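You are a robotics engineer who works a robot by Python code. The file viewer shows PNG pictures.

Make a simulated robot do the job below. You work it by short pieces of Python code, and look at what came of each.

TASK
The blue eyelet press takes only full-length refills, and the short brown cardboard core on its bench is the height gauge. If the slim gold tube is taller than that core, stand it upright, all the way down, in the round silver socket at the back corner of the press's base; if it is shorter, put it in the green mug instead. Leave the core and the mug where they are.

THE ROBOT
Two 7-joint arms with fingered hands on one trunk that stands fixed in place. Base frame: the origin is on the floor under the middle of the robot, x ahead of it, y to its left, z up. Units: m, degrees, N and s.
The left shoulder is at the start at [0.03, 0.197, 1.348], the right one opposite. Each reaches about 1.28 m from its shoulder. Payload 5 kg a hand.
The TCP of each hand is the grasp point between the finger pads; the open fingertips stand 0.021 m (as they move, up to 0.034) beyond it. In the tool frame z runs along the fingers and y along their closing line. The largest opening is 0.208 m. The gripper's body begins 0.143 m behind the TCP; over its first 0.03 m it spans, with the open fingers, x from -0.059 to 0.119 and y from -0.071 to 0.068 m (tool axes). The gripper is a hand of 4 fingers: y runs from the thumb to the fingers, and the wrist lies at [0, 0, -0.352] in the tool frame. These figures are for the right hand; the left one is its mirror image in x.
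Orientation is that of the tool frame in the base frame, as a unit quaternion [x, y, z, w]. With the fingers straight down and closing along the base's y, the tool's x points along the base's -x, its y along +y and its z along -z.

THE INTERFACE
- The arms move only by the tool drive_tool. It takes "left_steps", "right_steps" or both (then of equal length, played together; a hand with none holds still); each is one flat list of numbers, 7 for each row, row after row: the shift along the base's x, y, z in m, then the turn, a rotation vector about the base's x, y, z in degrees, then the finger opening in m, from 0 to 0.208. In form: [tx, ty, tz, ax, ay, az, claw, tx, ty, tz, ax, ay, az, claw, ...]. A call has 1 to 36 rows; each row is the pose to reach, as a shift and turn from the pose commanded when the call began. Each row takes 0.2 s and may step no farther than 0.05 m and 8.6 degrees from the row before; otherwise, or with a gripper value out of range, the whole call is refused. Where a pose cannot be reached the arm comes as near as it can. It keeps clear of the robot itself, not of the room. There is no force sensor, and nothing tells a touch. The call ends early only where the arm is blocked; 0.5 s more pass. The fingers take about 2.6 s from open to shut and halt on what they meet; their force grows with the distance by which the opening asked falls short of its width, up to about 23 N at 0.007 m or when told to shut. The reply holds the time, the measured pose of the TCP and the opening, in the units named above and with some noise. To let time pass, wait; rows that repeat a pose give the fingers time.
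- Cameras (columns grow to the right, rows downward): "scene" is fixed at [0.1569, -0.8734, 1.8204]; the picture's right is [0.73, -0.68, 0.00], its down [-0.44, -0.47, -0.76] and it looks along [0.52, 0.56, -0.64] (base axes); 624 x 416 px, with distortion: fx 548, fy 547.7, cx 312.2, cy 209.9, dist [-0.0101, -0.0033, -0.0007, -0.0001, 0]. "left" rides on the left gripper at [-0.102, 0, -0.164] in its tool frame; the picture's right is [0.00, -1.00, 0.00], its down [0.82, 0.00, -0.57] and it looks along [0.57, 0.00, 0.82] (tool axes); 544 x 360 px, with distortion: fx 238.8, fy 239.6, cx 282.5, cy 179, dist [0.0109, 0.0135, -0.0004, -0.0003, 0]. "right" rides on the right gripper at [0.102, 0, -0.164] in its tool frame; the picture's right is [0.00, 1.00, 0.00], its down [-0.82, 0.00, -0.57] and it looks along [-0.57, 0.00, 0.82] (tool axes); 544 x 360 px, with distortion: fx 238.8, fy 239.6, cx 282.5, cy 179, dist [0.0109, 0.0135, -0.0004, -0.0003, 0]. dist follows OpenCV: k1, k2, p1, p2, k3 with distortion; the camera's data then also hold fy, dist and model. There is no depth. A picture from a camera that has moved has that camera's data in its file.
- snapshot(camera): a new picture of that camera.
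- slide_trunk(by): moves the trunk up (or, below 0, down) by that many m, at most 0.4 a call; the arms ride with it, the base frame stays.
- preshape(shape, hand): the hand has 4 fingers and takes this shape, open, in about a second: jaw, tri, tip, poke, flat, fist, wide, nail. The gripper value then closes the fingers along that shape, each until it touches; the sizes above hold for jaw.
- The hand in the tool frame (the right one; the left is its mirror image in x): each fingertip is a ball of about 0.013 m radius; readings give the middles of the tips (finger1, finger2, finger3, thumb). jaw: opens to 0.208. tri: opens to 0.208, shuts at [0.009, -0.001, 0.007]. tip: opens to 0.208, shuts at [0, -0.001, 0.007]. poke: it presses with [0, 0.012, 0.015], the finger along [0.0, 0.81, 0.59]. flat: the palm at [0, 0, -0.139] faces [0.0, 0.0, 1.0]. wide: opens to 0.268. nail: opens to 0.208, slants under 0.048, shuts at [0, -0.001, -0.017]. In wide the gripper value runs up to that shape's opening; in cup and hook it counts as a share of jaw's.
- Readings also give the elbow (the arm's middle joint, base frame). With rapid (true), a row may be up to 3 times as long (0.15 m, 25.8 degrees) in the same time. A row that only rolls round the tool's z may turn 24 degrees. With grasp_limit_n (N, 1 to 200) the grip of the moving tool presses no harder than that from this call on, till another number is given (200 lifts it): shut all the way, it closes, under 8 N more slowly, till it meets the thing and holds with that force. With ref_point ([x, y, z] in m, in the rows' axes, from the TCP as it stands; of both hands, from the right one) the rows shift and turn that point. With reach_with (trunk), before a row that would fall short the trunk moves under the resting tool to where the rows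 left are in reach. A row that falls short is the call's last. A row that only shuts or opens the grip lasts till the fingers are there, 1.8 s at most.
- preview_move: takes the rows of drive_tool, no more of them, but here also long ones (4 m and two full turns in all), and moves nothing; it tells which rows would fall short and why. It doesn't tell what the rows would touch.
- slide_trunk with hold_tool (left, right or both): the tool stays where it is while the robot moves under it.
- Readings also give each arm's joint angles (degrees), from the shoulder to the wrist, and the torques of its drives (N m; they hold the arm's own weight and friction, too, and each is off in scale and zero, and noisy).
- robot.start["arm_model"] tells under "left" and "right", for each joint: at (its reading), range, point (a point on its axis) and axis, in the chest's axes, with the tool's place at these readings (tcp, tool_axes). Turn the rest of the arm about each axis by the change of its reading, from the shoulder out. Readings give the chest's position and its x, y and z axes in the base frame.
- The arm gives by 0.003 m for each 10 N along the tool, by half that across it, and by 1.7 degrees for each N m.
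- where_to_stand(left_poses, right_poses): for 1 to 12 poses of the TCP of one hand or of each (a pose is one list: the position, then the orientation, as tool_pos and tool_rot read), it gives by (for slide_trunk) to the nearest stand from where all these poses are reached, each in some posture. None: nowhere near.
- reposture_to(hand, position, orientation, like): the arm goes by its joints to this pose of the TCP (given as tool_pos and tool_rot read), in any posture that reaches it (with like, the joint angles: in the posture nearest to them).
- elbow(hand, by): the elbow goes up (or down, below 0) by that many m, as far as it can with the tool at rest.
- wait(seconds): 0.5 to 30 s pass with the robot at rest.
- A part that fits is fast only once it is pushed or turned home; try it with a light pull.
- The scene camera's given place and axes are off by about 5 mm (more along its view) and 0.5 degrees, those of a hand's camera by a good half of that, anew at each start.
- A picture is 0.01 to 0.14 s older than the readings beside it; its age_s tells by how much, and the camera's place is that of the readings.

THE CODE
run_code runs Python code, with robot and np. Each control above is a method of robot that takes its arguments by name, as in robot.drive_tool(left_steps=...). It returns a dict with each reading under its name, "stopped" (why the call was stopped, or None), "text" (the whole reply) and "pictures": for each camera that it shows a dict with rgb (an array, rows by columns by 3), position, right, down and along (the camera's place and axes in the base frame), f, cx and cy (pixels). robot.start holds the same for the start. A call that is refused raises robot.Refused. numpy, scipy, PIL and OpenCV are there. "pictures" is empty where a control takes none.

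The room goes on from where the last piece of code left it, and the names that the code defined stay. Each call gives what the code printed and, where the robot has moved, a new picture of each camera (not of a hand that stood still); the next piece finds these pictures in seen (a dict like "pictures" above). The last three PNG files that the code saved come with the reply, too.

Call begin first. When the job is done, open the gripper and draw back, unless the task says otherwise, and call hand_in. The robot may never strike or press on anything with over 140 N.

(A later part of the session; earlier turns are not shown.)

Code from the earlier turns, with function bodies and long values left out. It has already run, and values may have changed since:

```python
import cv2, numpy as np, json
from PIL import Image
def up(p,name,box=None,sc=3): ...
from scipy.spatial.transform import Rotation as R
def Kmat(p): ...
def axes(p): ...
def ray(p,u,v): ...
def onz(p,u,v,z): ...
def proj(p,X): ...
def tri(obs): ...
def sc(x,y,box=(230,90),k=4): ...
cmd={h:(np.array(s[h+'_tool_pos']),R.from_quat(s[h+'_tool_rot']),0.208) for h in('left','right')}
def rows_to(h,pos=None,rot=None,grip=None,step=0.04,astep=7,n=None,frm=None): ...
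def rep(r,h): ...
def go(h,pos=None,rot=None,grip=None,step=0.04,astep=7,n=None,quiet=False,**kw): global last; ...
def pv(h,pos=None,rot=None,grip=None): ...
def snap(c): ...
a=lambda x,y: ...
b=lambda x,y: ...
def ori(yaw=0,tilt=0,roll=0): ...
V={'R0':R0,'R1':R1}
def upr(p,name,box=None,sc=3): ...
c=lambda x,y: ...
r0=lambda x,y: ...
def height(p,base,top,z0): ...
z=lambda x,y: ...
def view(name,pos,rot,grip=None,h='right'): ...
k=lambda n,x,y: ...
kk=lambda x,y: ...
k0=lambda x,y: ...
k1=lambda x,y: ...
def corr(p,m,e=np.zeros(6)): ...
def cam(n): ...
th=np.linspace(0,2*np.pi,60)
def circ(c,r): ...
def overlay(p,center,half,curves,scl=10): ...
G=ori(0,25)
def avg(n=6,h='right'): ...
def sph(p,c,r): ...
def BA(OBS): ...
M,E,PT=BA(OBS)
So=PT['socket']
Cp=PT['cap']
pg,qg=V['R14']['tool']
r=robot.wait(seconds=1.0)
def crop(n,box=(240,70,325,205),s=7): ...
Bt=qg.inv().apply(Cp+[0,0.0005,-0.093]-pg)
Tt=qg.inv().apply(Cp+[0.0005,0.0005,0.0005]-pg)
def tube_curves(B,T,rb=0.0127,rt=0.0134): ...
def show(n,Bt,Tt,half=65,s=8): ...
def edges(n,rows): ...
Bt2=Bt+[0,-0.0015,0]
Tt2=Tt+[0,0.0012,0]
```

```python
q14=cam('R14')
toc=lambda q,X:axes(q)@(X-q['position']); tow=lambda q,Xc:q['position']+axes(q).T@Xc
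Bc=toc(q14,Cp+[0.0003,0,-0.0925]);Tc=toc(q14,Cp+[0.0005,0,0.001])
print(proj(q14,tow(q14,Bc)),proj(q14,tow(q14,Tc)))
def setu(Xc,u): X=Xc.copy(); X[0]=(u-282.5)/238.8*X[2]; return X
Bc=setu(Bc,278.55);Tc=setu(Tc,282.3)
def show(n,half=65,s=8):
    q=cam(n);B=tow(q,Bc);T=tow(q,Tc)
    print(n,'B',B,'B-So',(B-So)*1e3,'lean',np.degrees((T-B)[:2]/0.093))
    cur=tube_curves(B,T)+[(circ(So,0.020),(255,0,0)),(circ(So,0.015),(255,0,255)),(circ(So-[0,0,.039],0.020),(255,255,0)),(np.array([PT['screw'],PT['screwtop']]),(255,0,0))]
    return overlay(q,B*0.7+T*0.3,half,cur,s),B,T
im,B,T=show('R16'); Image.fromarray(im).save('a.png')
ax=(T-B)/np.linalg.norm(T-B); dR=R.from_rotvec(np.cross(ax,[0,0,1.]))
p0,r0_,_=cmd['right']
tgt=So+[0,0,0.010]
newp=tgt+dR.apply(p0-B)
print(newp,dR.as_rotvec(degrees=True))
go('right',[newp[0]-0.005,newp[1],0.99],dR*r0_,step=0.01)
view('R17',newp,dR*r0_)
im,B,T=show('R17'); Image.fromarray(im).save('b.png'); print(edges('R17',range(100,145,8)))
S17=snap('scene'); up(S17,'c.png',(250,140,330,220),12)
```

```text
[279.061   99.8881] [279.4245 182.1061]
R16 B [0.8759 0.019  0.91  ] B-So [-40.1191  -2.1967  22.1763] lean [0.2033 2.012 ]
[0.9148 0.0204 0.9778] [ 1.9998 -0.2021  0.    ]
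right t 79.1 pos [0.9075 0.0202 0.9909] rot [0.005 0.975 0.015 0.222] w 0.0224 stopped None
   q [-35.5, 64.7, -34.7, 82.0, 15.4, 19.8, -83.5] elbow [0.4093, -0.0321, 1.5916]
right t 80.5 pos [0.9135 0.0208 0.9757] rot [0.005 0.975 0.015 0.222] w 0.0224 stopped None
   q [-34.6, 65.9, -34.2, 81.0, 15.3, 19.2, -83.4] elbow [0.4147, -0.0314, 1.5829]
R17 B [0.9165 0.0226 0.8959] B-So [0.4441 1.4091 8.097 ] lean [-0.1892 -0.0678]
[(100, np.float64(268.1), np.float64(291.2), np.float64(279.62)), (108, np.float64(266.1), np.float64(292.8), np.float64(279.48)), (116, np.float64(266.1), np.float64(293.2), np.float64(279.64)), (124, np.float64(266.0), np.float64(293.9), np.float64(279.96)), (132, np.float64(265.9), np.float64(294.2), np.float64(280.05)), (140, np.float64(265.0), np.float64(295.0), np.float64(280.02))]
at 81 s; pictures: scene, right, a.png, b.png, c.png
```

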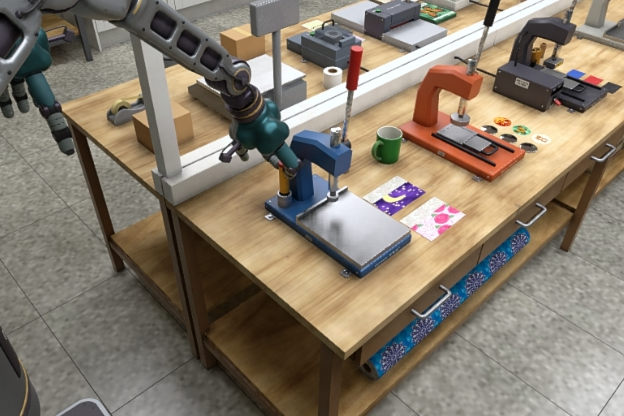

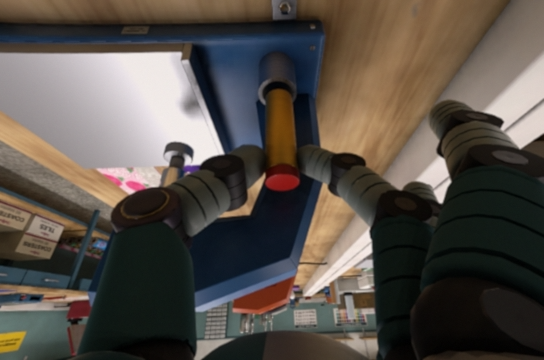

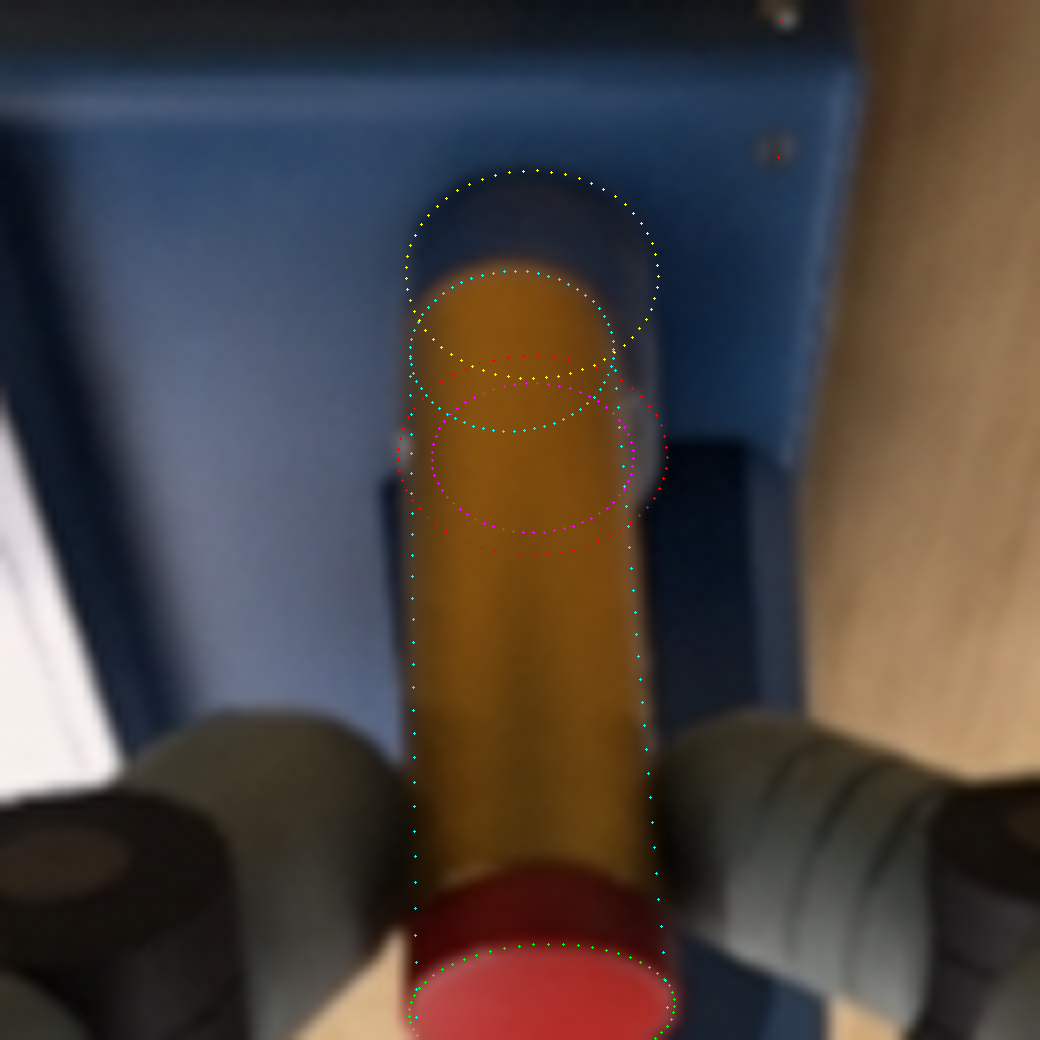

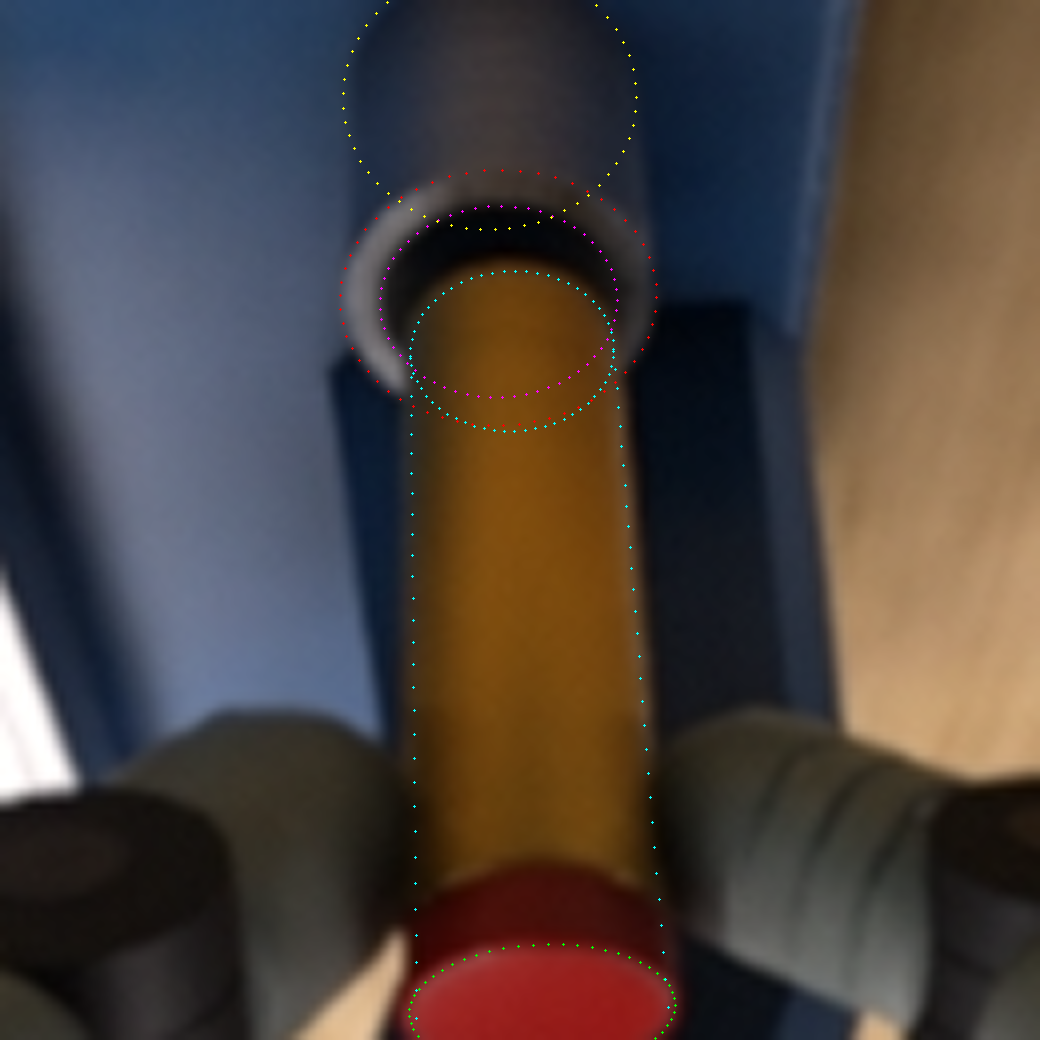

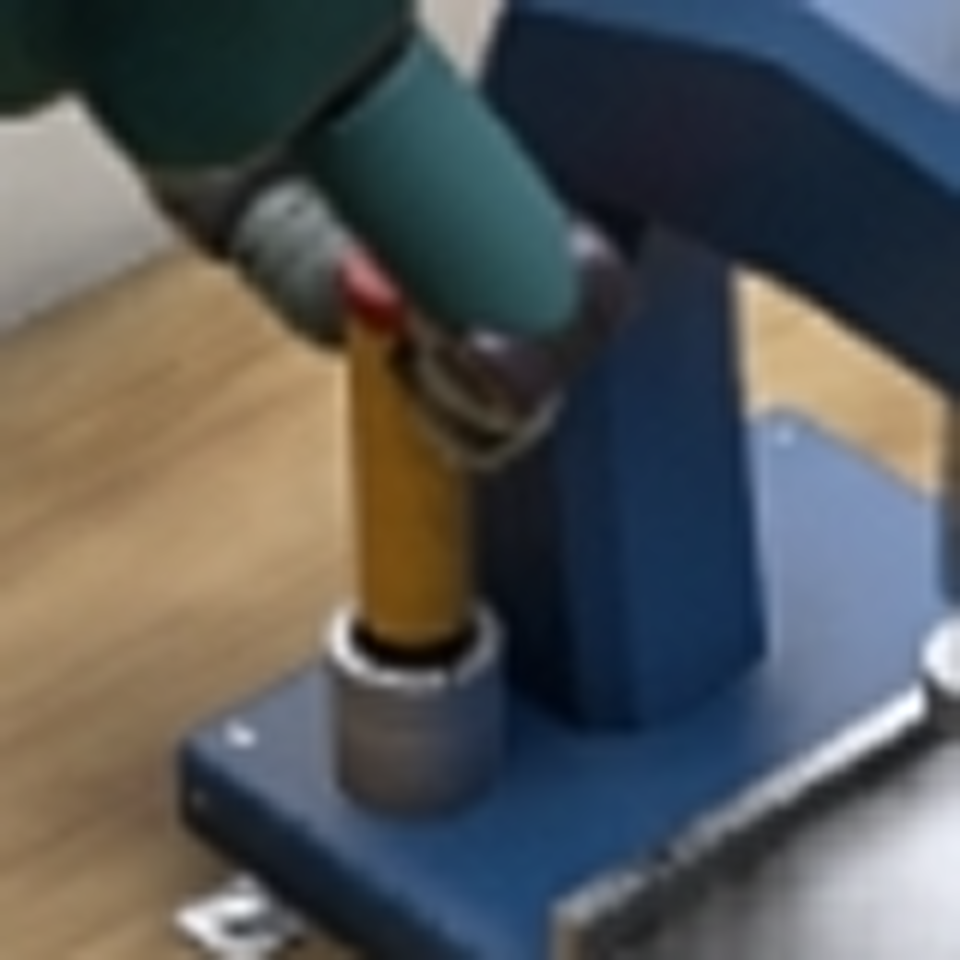

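```python
G2=cmd['right'][1]
view('R18',cmd['right'][0]+[0,-0.0013,-0.005],G2)
im,B,T=show('R18'); Image.fromarray(im).save('b.png'); print(edges('R18',range(100,145,8)))
S18=snap('scene'); up(S18,'c.png',(265,170,305,215),24)
```

```text
right t 82.4 pos [0.9129 0.0217 0.974 ] rot [0.005 0.975 0.015 0.222] w 0.021 stopped None
   q [-34.4, 66.1, -34.0, 81.0, 15.2, 19.0, -83.3] elbow [0.4152, -0.0313, 1.5784]
R18 B [0.9153 0.0221 0.8925] B-So [-0.7679  0.8696  4.7047] lean [-0.1271 -0.1357]
[(100, np.float64(268.2), np.float64(292.1), np.float64(280.15)), (108, np.float64(267.1), np.float64(293.1), np.float64(280.11)), (116, np.float64(266.2), np.float64(293.9), np.float64(280.02)), (124, np.float64(266.1), np.float64(294.1), np.float64(280.05)), (132, np.float64(265.3), np.float64(294.2), np.float64(279.74)), (140, np.float64(264.2), np.float64(294.8), np.float64(279.52))]
at 83 s; pictures: scene, right, b.png, c.png
```

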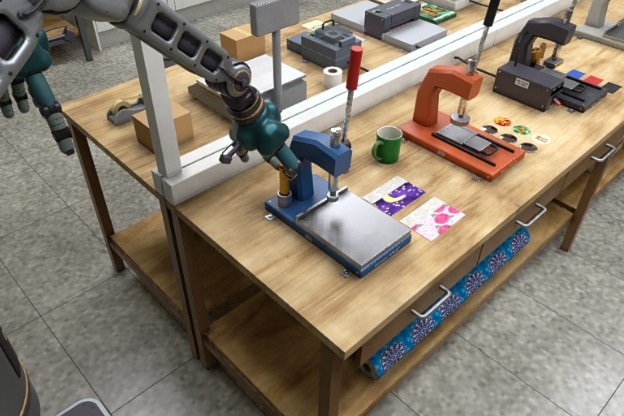

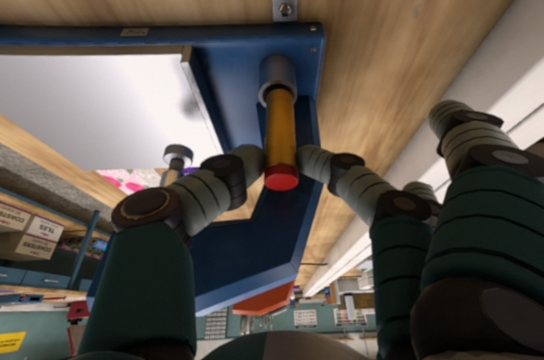

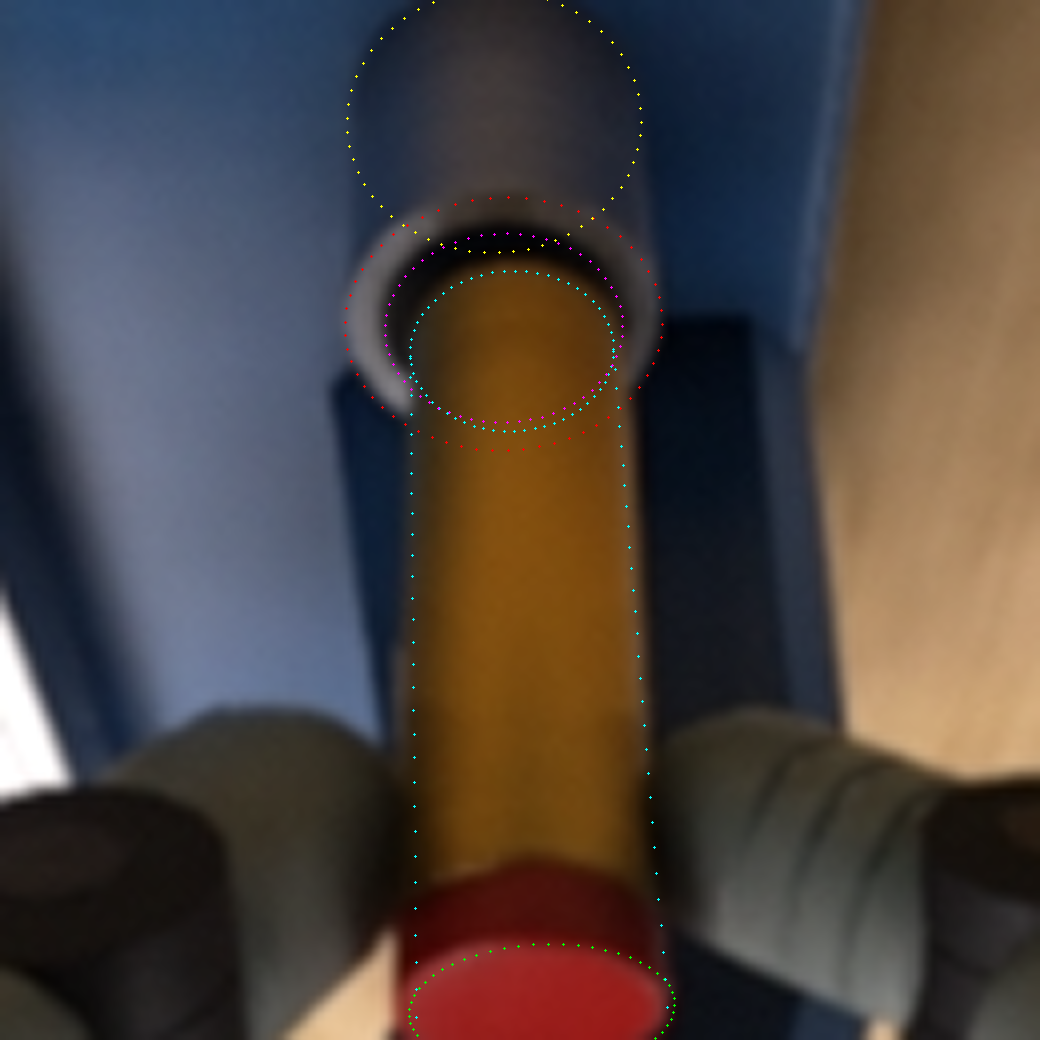

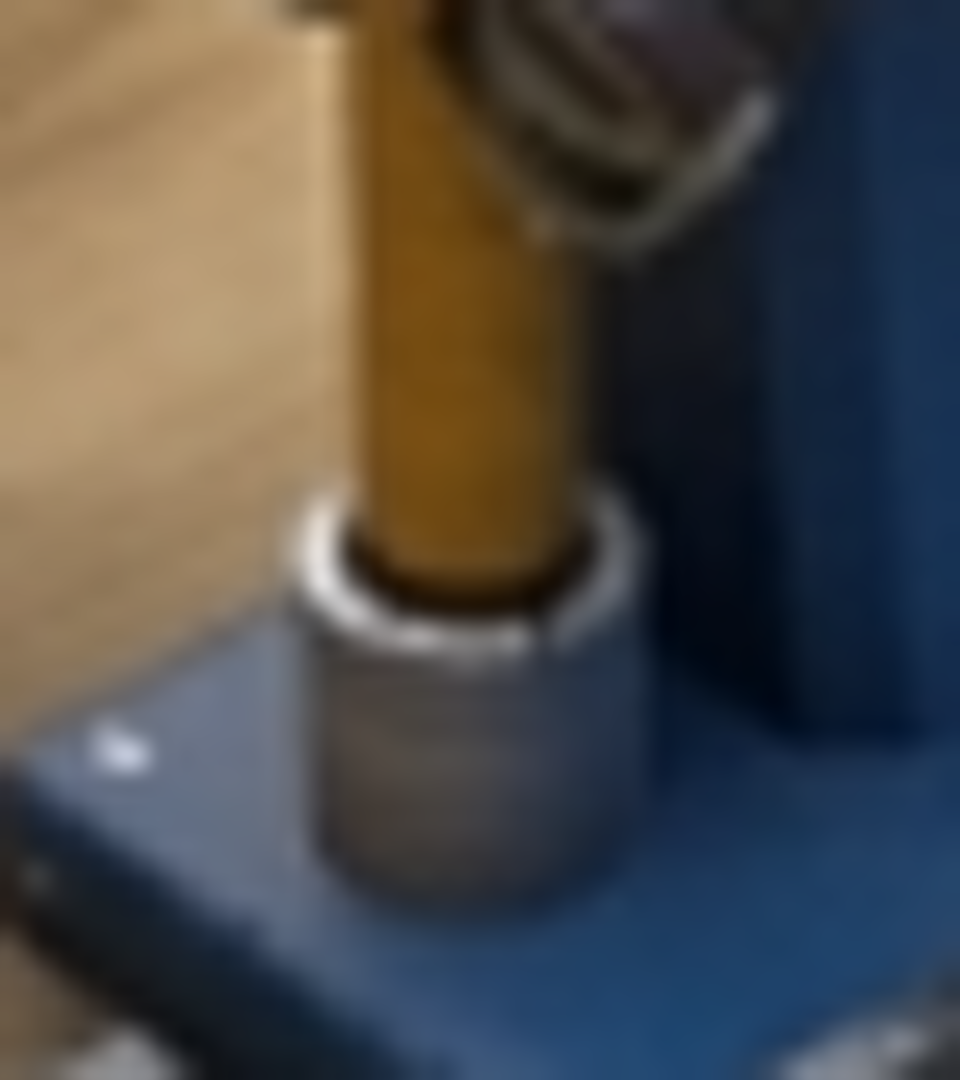

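```python
Bc=setu(Bc,280.0);Tc=setu(Tc,281.2)
im,B,T=show('R18')
ax=(T-B)/np.linalg.norm(T-B); dR=R.from_rotvec(np.cross(ax,[0,0,1.])*0.7)
p0,r0_,_=cmd['right']
newp=So+[0.0003,0,0.004]+dR.apply(p0-B); print(newp-p0,dR.as_rotvec(degrees=True))
view('R19',newp,dR*r0_)
im,B,T=show('R19'); Image.fromarray(im).save('b.png'); print(edges('R19',range(100,145,8)))
S19=snap('scene'); up(S19,'c.png',(265,170,305,215),24)
```

```text
R18 B [0.9153 0.0235 0.8925] B-So [-0.756   2.3204  4.767 ] lean [-0.1389 -1.5769]
[ 0.0012 -0.0008 -0.0007] [-1.0979  0.0967  0.    ]
right t 83.4 pos [0.9147 0.0199 0.9739] rot [0.004 0.976 0.006 0.217] w 0.021 stopped None
   q [-35.0, 67.0, -35.1, 79.7, 14.9, 20.6, -82.6] elbow [0.4152, -0.0234, 1.5768]
R19 B [0.9179 0.0197 0.8923] B-So [ 1.8096 -1.5607  4.4829] lean [ 0.1531 -0.3034]
[(100, np.float64(268.3), np.float64(292.1), np.float64(280.19)), (108, np.float64(267.0), np.float64(293.1), np.float64(280.07)), (116, np.float64(266.2), np.float64(293.9), np.float64(280.04)), (124, np.float64(266.1), np.float64(294.1), np.float64(280.08)), (132, np.float64(265.9), np.float64(294.7), np.float64(280.31)), (140, np.float64(265.0), np.float64(295.0), np.float64(279.97))]
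at 84 s; pictures: scene, b.png, c.png
```

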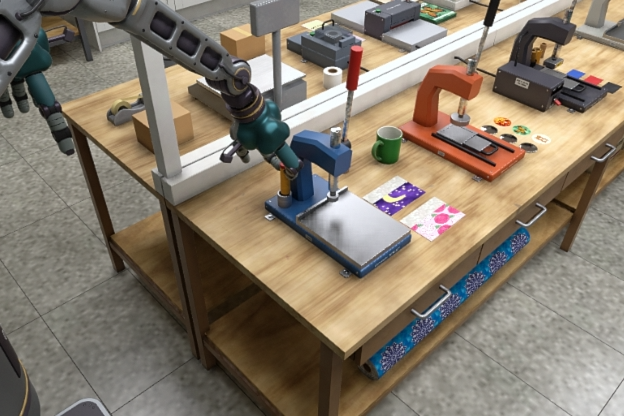

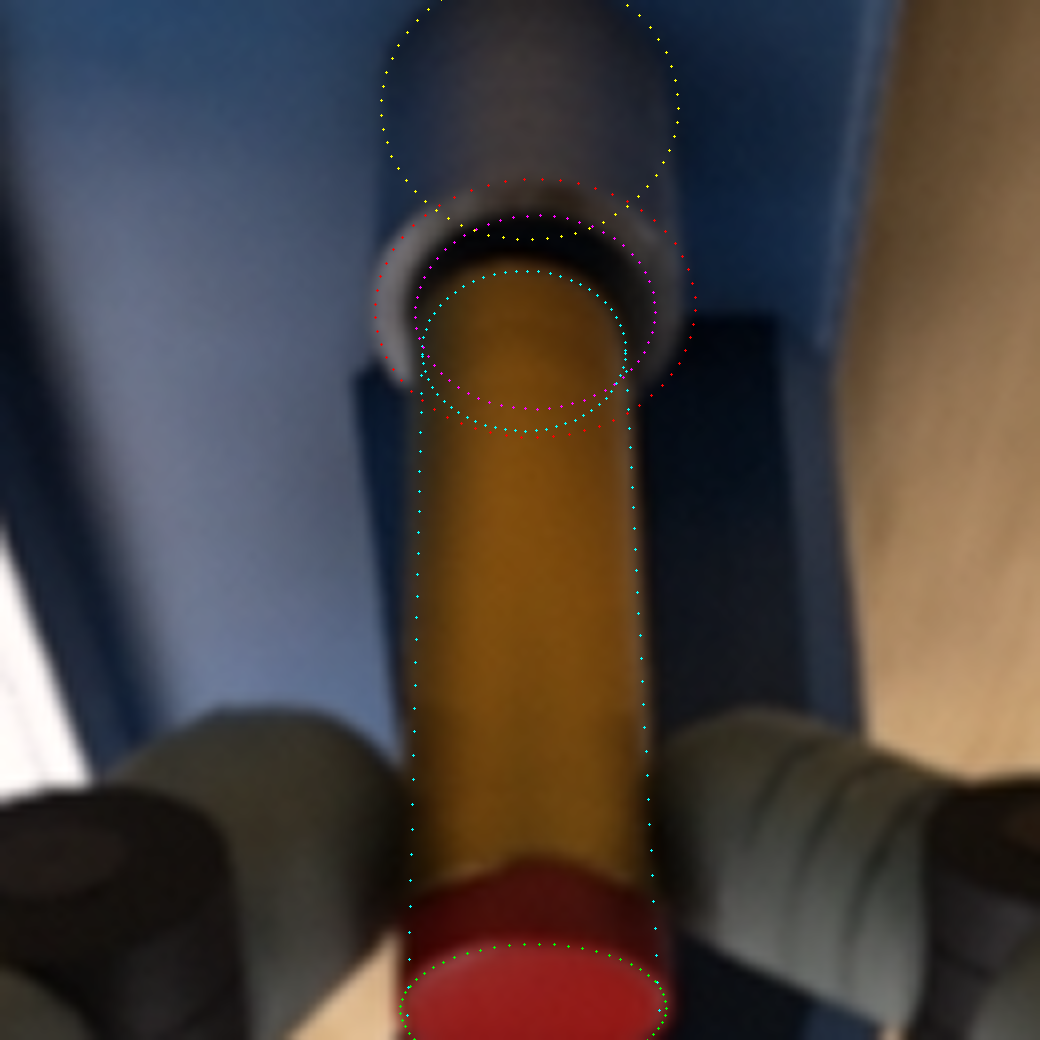

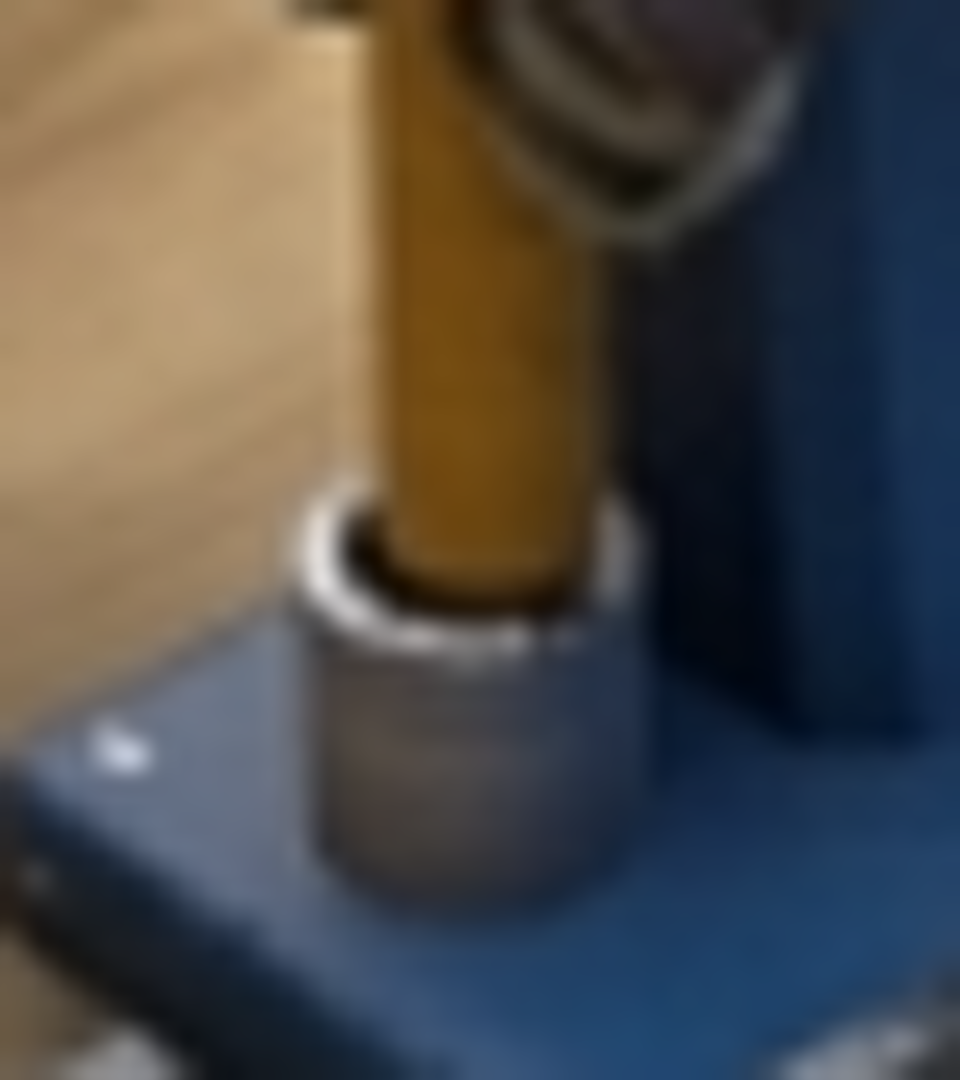

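```python
G3=cmd['right'][1]
go('right',cmd['right'][0]+[-0.0015,0.0006,-0.002],n=2)
go('right',cmd['right'][0]+[0,0,-0.008],n=4)
r=robot.wait(seconds=0.5); V['R20']=snap('right'); print(r['right_joint torques'],r['right_fingertips'])
im,B,T=show('R20'); Image.fromarray(im).save('b.png'); print(edges('R20',range(108,145,8)))
S20=snap('scene'); up(S20,'c.png',(265,170,305,215),24)
```

```text
right t 84.5 pos [0.9131 0.0205 0.972 ] rot [0.004 0.976 0.006 0.218] w 0.021 stopped None
   q [-35.1, 67.0, -35.1, 80.1, 14.9, 20.2, -82.5] elbow [0.4147, -0.022, 1.5748]
right t 85.6 pos [0.9138 0.0199 0.965 ] rot [0.004 0.976 0.006 0.219] w 0.0206 stopped None
   q [-34.8, 67.6, -34.8, 79.9, 14.8, 19.6, -82.4] elbow [0.4167, -0.0254, 1.5694]
[-18.55, -41.22, -5.72, -21.96, 0.06, -1.37, -0.59] [[0.0373, 0.1244, 0.0055], [-0.0004, 0.0232, 0.0086], [-0.0364, 0.1237, 0.0055], [0.0004, -0.027, 0.0064]]
R20 B [0.917  0.0211 0.8841] B-So [ 0.8933 -0.1503 -3.6718] lean [ 0.0017 -0.4506]
[(108, np.float64(266.3), np.float64(291.7), np.float64(278.97)), (116, np.float64(265.2), np.float64(292.9), np.float64(279.02)), (124, np.float64(265.2), np.float64(293.8), np.float64(279.52)), (132, np.float64(265.2), np.float64(294.2), np.float64(279.67)), (140, np.float64(265.1), np.float64(295.0), np.float64(280.04))]
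at 86 s; pictures: scene, right, b.png, c.png
```

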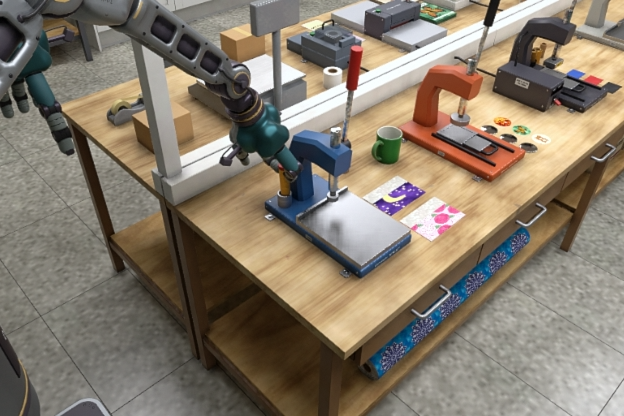

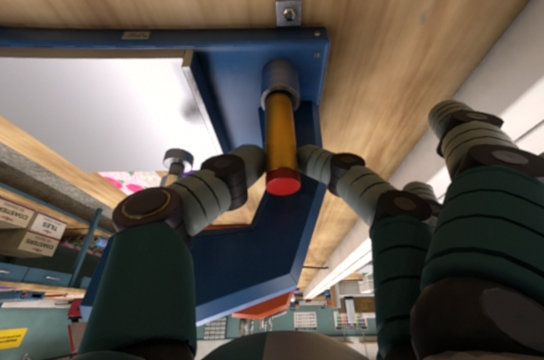

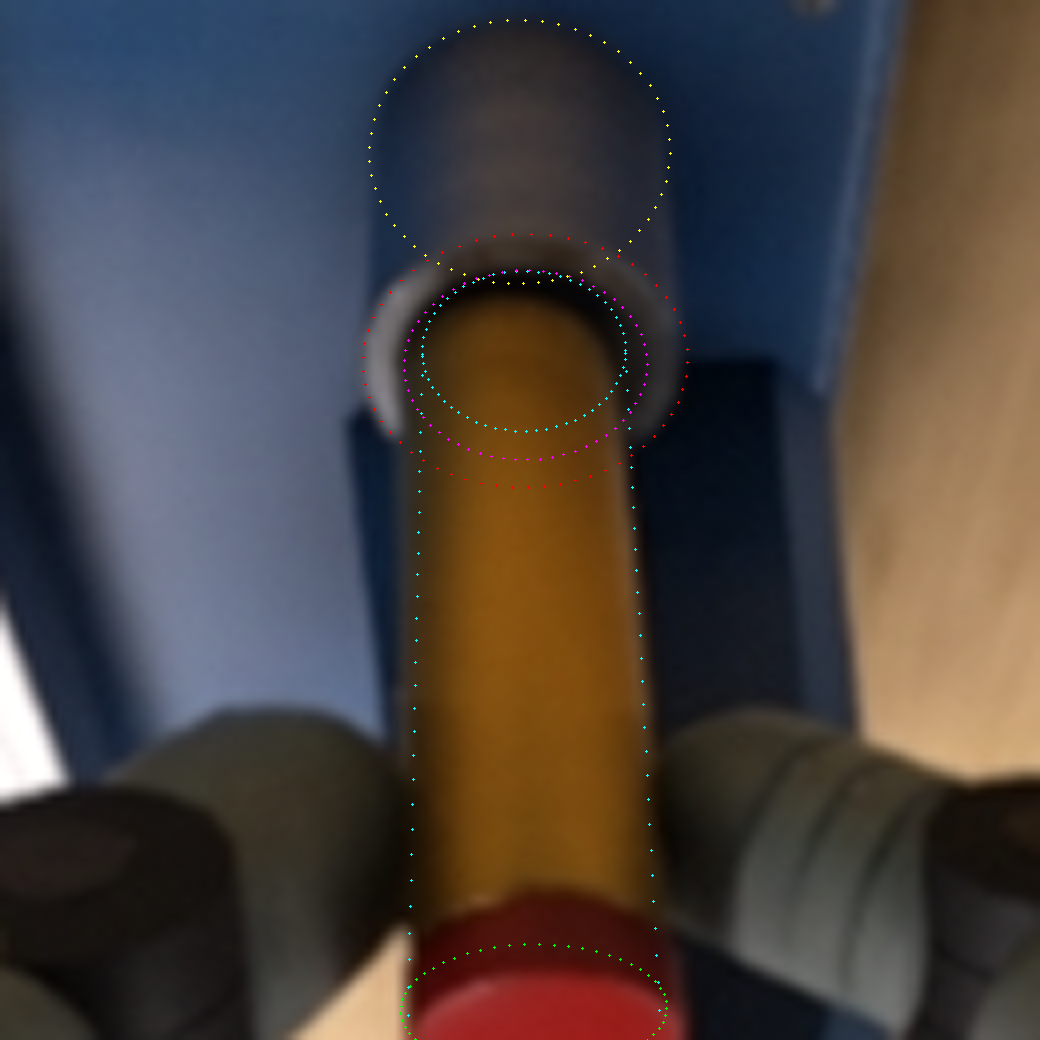

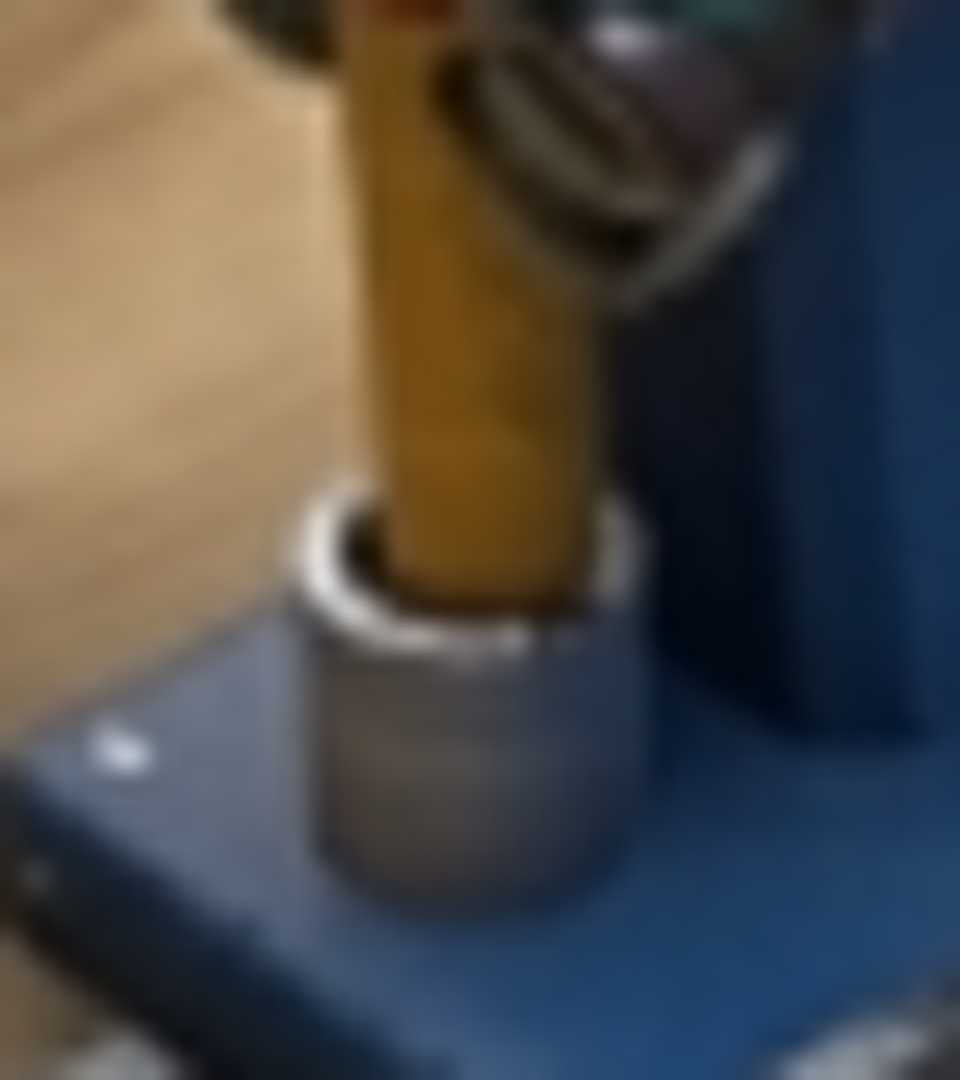

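```python
go('right',cmd['right'][0]+[0,0,0.004],n=2)
go('right',cmd['right'][0]+[-0.002,0.001,0],n=2)
r=robot.wait(seconds=0.5); V['R21']=snap('right'); print(r['right_joint torques'],r['right_fingertips'])
im,B,T=show('R21'); Image.fromarray(im).save('b.png'); print(edges('R21',range(108,145,8)))
S21=snap('scene'); up(S21,'c.png',(265,170,305,215),24)
```

```text
right t 87.0 pos [0.9132 0.021  0.9661] rot [0.003 0.976 0.006 0.218] w 0.0205 stopped None
   q [-34.9, 67.4, -34.9, 80.0, 14.7, 19.9, -82.4] elbow [0.4177, -0.0224, 1.5722]
right t 87.8 pos [0.9124 0.0216 0.9671] rot [0.003 0.976 0.006 0.218] w 0.0205 stopped None
   q [-35.0, 67.3, -34.9, 80.2, 14.7, 19.7, -82.3] elbow [0.4162, -0.0249, 1.5733]
[-20.44, -45.32, -6.74, -23.51, 0.06, -2.01, -0.53] [[0.0373, 0.1244, 0.0055], [-0.0004, 0.0232, 0.0086], [-0.0364, 0.1237, 0.0055], [0.0004, -0.027, 0.0064]]
R21 B [0.9148 0.0213 0.8858] B-So [-1.296   0.1235 -1.9488] lean [ 0.1295 -0.4149]
[(108, np.float64(267.0), np.float64(291.1), np.float64(279.06)), (116, np.float64(265.2), np.float64(292.8), np.float64(279.03)), (124, np.float64(265.2), np.float64(293.8), np.float64(279.48)), (132, np.float64(265.2), np.float64(294.1), np.float64(279.64)), (140, np.float64(265.0), np.float64(294.9), np.float64(279.96))]
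at 88 s; pictures: scene, b.png, c.png
```

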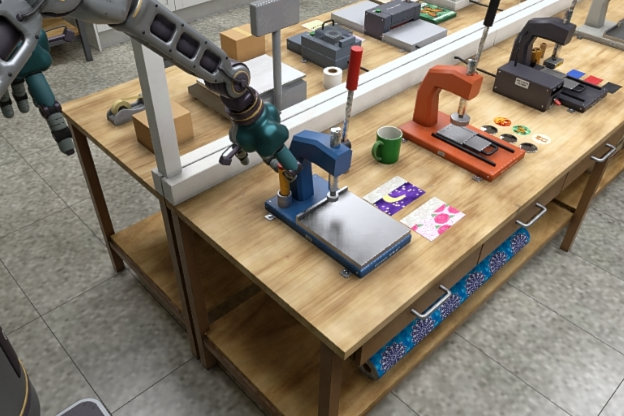

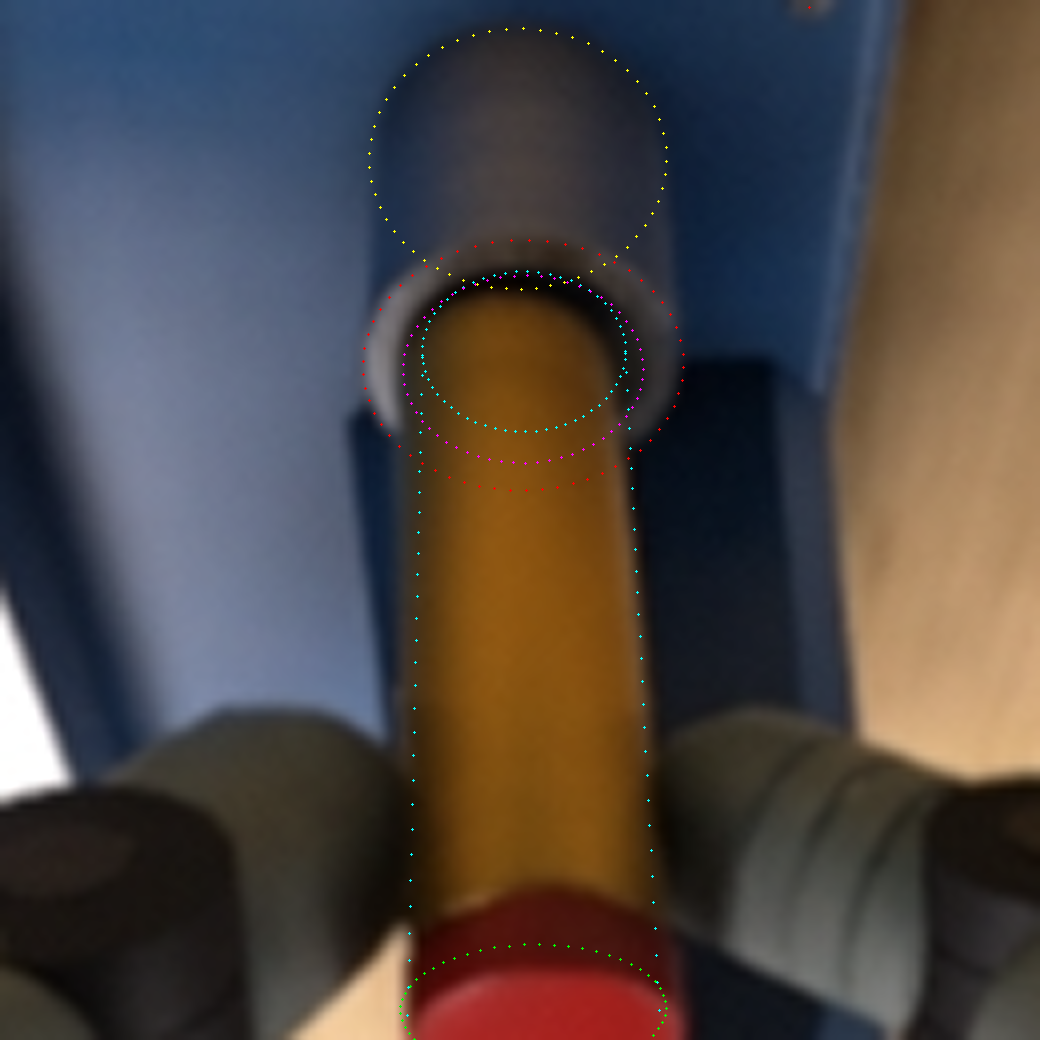

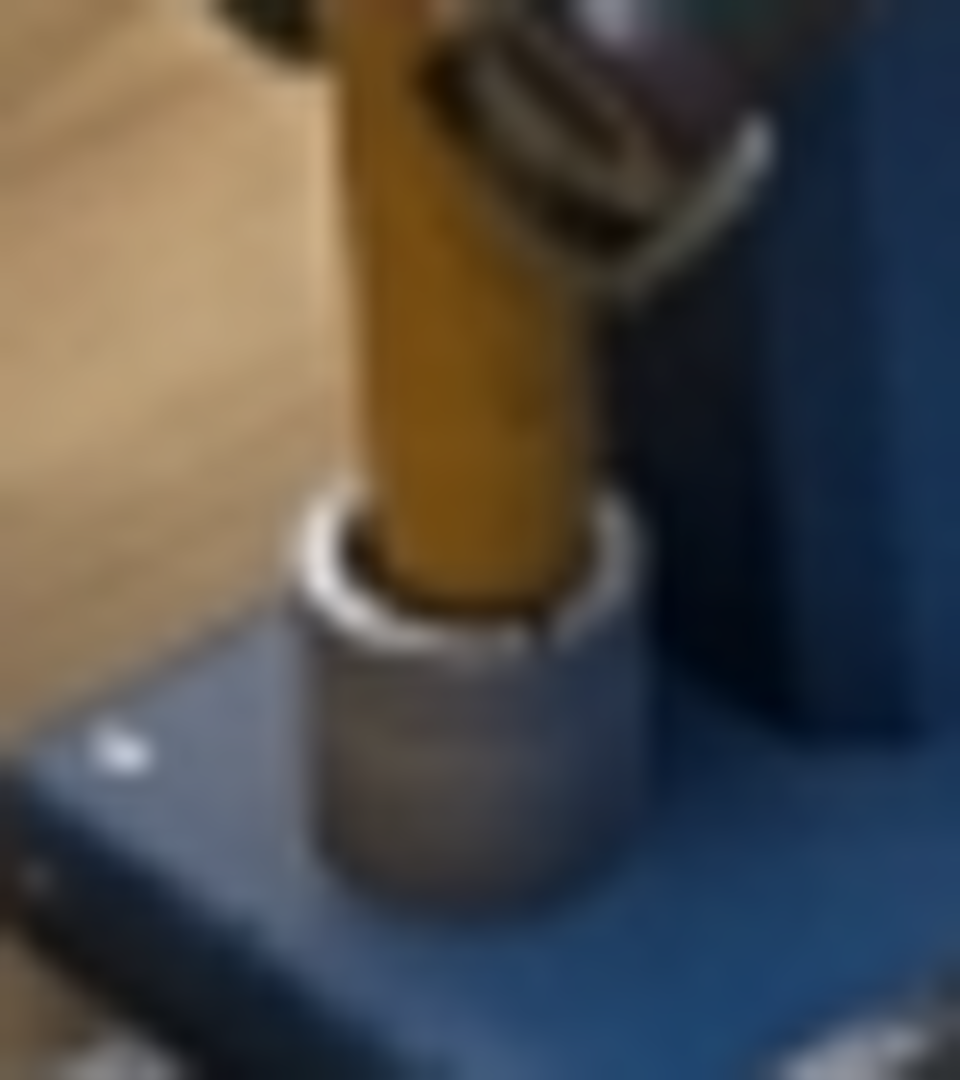

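```python
def capv(p):
    im=p['rgb'][150:215,255:310].astype(float); m=(im[...,0]>2.0*im[...,1])&(im[...,0]>90)&(im[...,1]<1.7*im[...,2]+10)
    ys,xs=np.nonzero(m); return round(xs.mean()+255,2),round(ys.mean()+150,2),len(xs)
print([capv(V[n]) for n in('R16','R19','R20','R21')])
go('right',cmd['right'][0]+[-0.0003,0.0011,0],n=2)
go('right',cmd['right'][0]+[0,0,-0.007],n=4)
r=robot.wait(seconds=0.5); V['R22']=snap('right'); print(r['right_joint torques'],capv(V['R22']))
im,B,T=show('R22'); Image.fromarray(im).save('b.png'); print(edges('R22',range(108,145,8)))
S22=snap('scene'); up(S22,'c.png',(265,170,305,215),24)
```

```text
[(np.float64(282.04), np.float64(181.74), 479), (np.float64(280.84), np.float64(181.16), 458), (np.float64(282.32), np.float64(185.49), 507), (np.float64(282.33), np.float64(185.07), 519)]
right t 88.8 pos [0.9107 0.0201 0.9674] rot [0.005 0.976 0.005 0.218] w 0.0205 stopped None
   q [-35.1, 67.3, -35.0, 80.2, 14.7, 19.8, -82.2] elbow [0.4164, -0.0228, 1.571]
right t 90.0 pos [0.9097 0.0224 0.9604] rot [0.005 0.976 0.005 0.218] w 0.0205 stopped None
   q [-34.8, 67.8, -34.7, 80.2, 14.6, 19.3, -82.1] elbow [0.4183, -0.0207, 1.5678]
[-19.48, -44.71, -6.79, -24.44, 0.13, -2.03, -0.5] (np.float64(282.39), np.float64(185.18), 504)
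R22 B [0.9144 0.0225 0.8795] B-So [-1.6552  1.2853 -8.2623] lean [ 0.2376 -0.3413]
[(108, np.float64(258.8), np.float64(291.0), np.float64(274.93)), (116, np.float64(266.0), np.float64(292.2), np.float64(279.13)), (124, np.float64(265.2), np.float64(293.8), np.float64(279.46)), (132, np.float64(265.2), np.float64(294.1), np.float64(279.64)), (140, np.float64(265.1), np.float64(294.9), np.float64(280.03))]
at 91 s; pictures: scene, right, b.png, c.png
```

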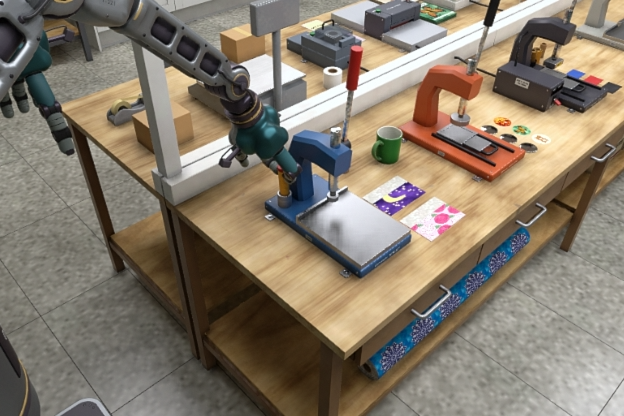

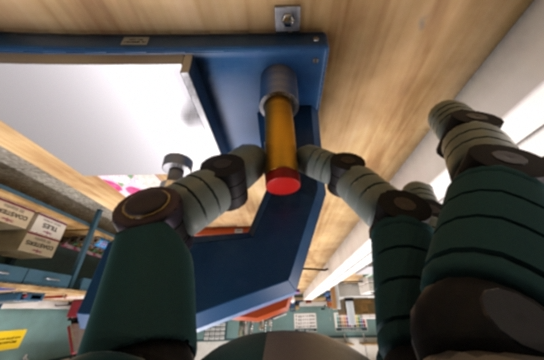

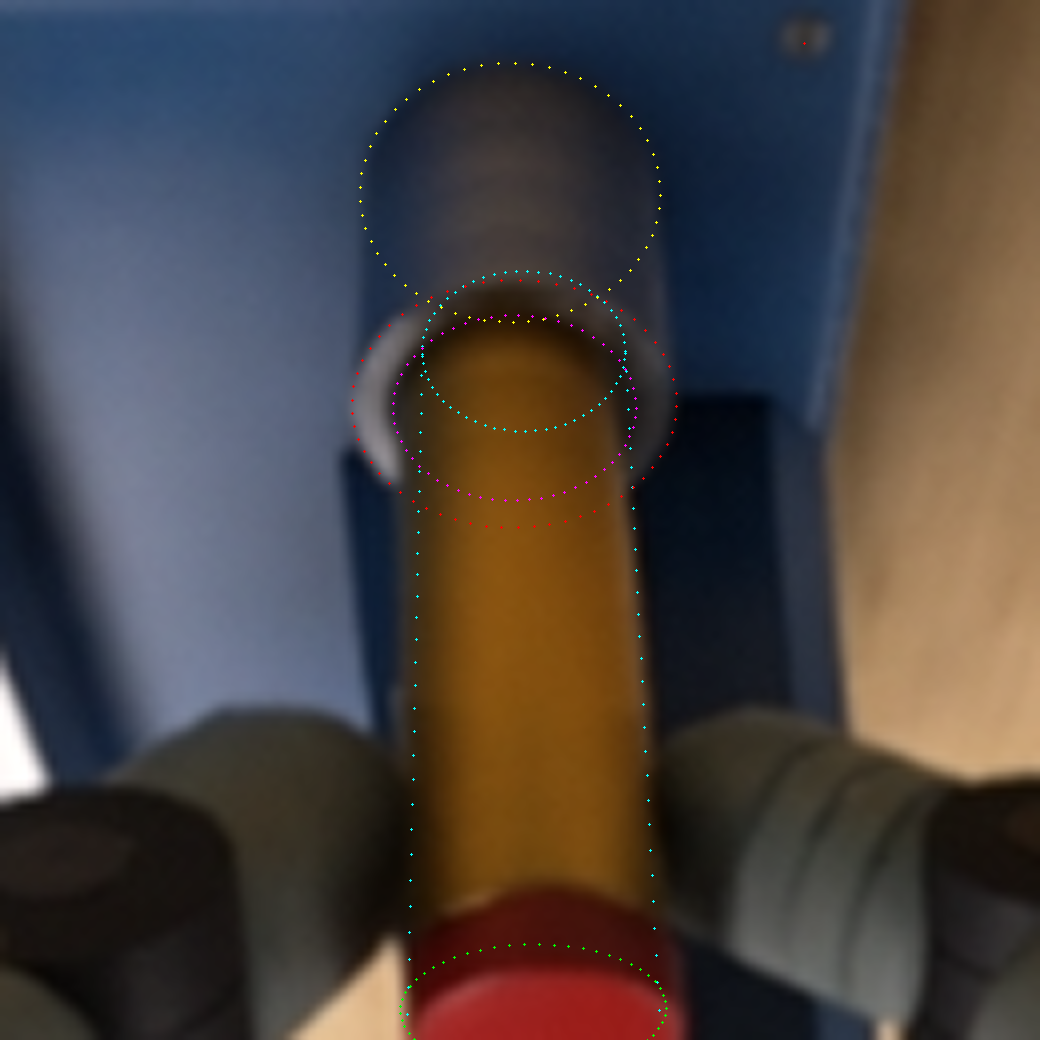

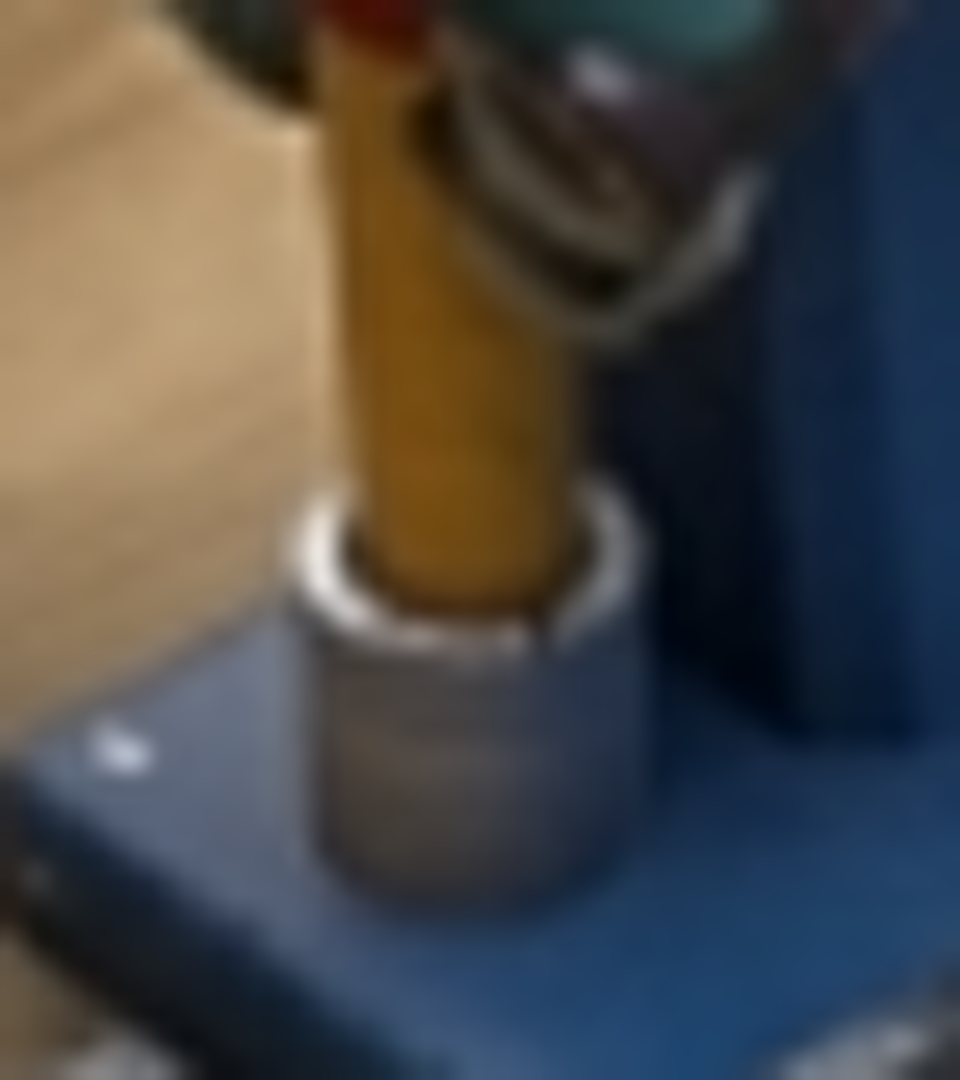

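```python
v0=capv(V['R22'])[1]
for i,(dz,dx,dy) in enumerate([(0.01,0.0004,-0.0005),(0.01,0.0003,-0.0004),(0.008,0.0002,-0.0003),(0.004,0,0),(0.003,0,0),(0.002,0,0),(0.002,0,0)]):
    r=go('right',cmd['right'][0]+[dx,dy,-dz],step=0.003,quiet=True)
    r=robot.wait(seconds=0.5); p=snap('right'); cv_=capv(p)
    print(i,cmd['right'][0],r['right_tool_pos'],cv_,r['right_grip_width'],r['right_joint torques'])
    if cv_[1]-v0>0.9: break
V['R23']=p
im,B,T=show('R23'); Image.fromarray(im).save('b.png')
S23=snap('scene'); up(S23,'c.png',(255,160,315,220),16)
```

```text
0 [0.9126 0.0205 0.9491] [0.9116, 0.0202, 0.9501] (np.float64(282.25), np.float64(185.05), 513) 0.0205 [-20.88, -45.17, -8.11, -23.76, 0.12, -1.93, -0.45]
1 [0.9129 0.0201 0.9391] [0.9125, 0.0214, 0.9408] (np.float64(282.04), np.float64(185.24), 488) 0.0205 [-20.53, -46.04, -6.38, -23.07, -0.12, -2.05, -0.53]
2 [0.9131 0.0198 0.9311] [0.9112, 0.0208, 0.9316] (np.float64(281.88), np.float64(185.06), 512) 0.0205 [-20.47, -45.72, -7.49, -23.36, -0.16, -2.12, -0.59]
3 [0.9131 0.0198 0.9271] [0.9125, 0.0223, 0.9278] (np.float64(282.04), np.float64(185.07), 515) 0.0205 [-20.85, -45.52, -6.97, -22.35, -0.05, -2.14, -0.62]
4 [0.9131 0.0198 0.9241] [0.912, 0.0201, 0.9259] (np.float64(281.8), np.float64(185.51), 501) 0.0205 [-19.58, -43.56, -6.64, -22.39, 0.05, -1.49, -0.6]
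5 [0.9131 0.0198 0.9221] [0.9119, 0.0208, 0.9243] (np.float64(281.45), np.float64(186.34), 497) 0.0205 [-19.3, -41.14, -4.69, -20.42, 0.1, -0.99, -0.63]
R23 B [0.9155 0.0196 0.8443] B-So [ -0.5155  -1.625  -43.5041] lean [-0.0587 -0.3442]
at 99 s; pictures: scene, right, b.png, c.png
```

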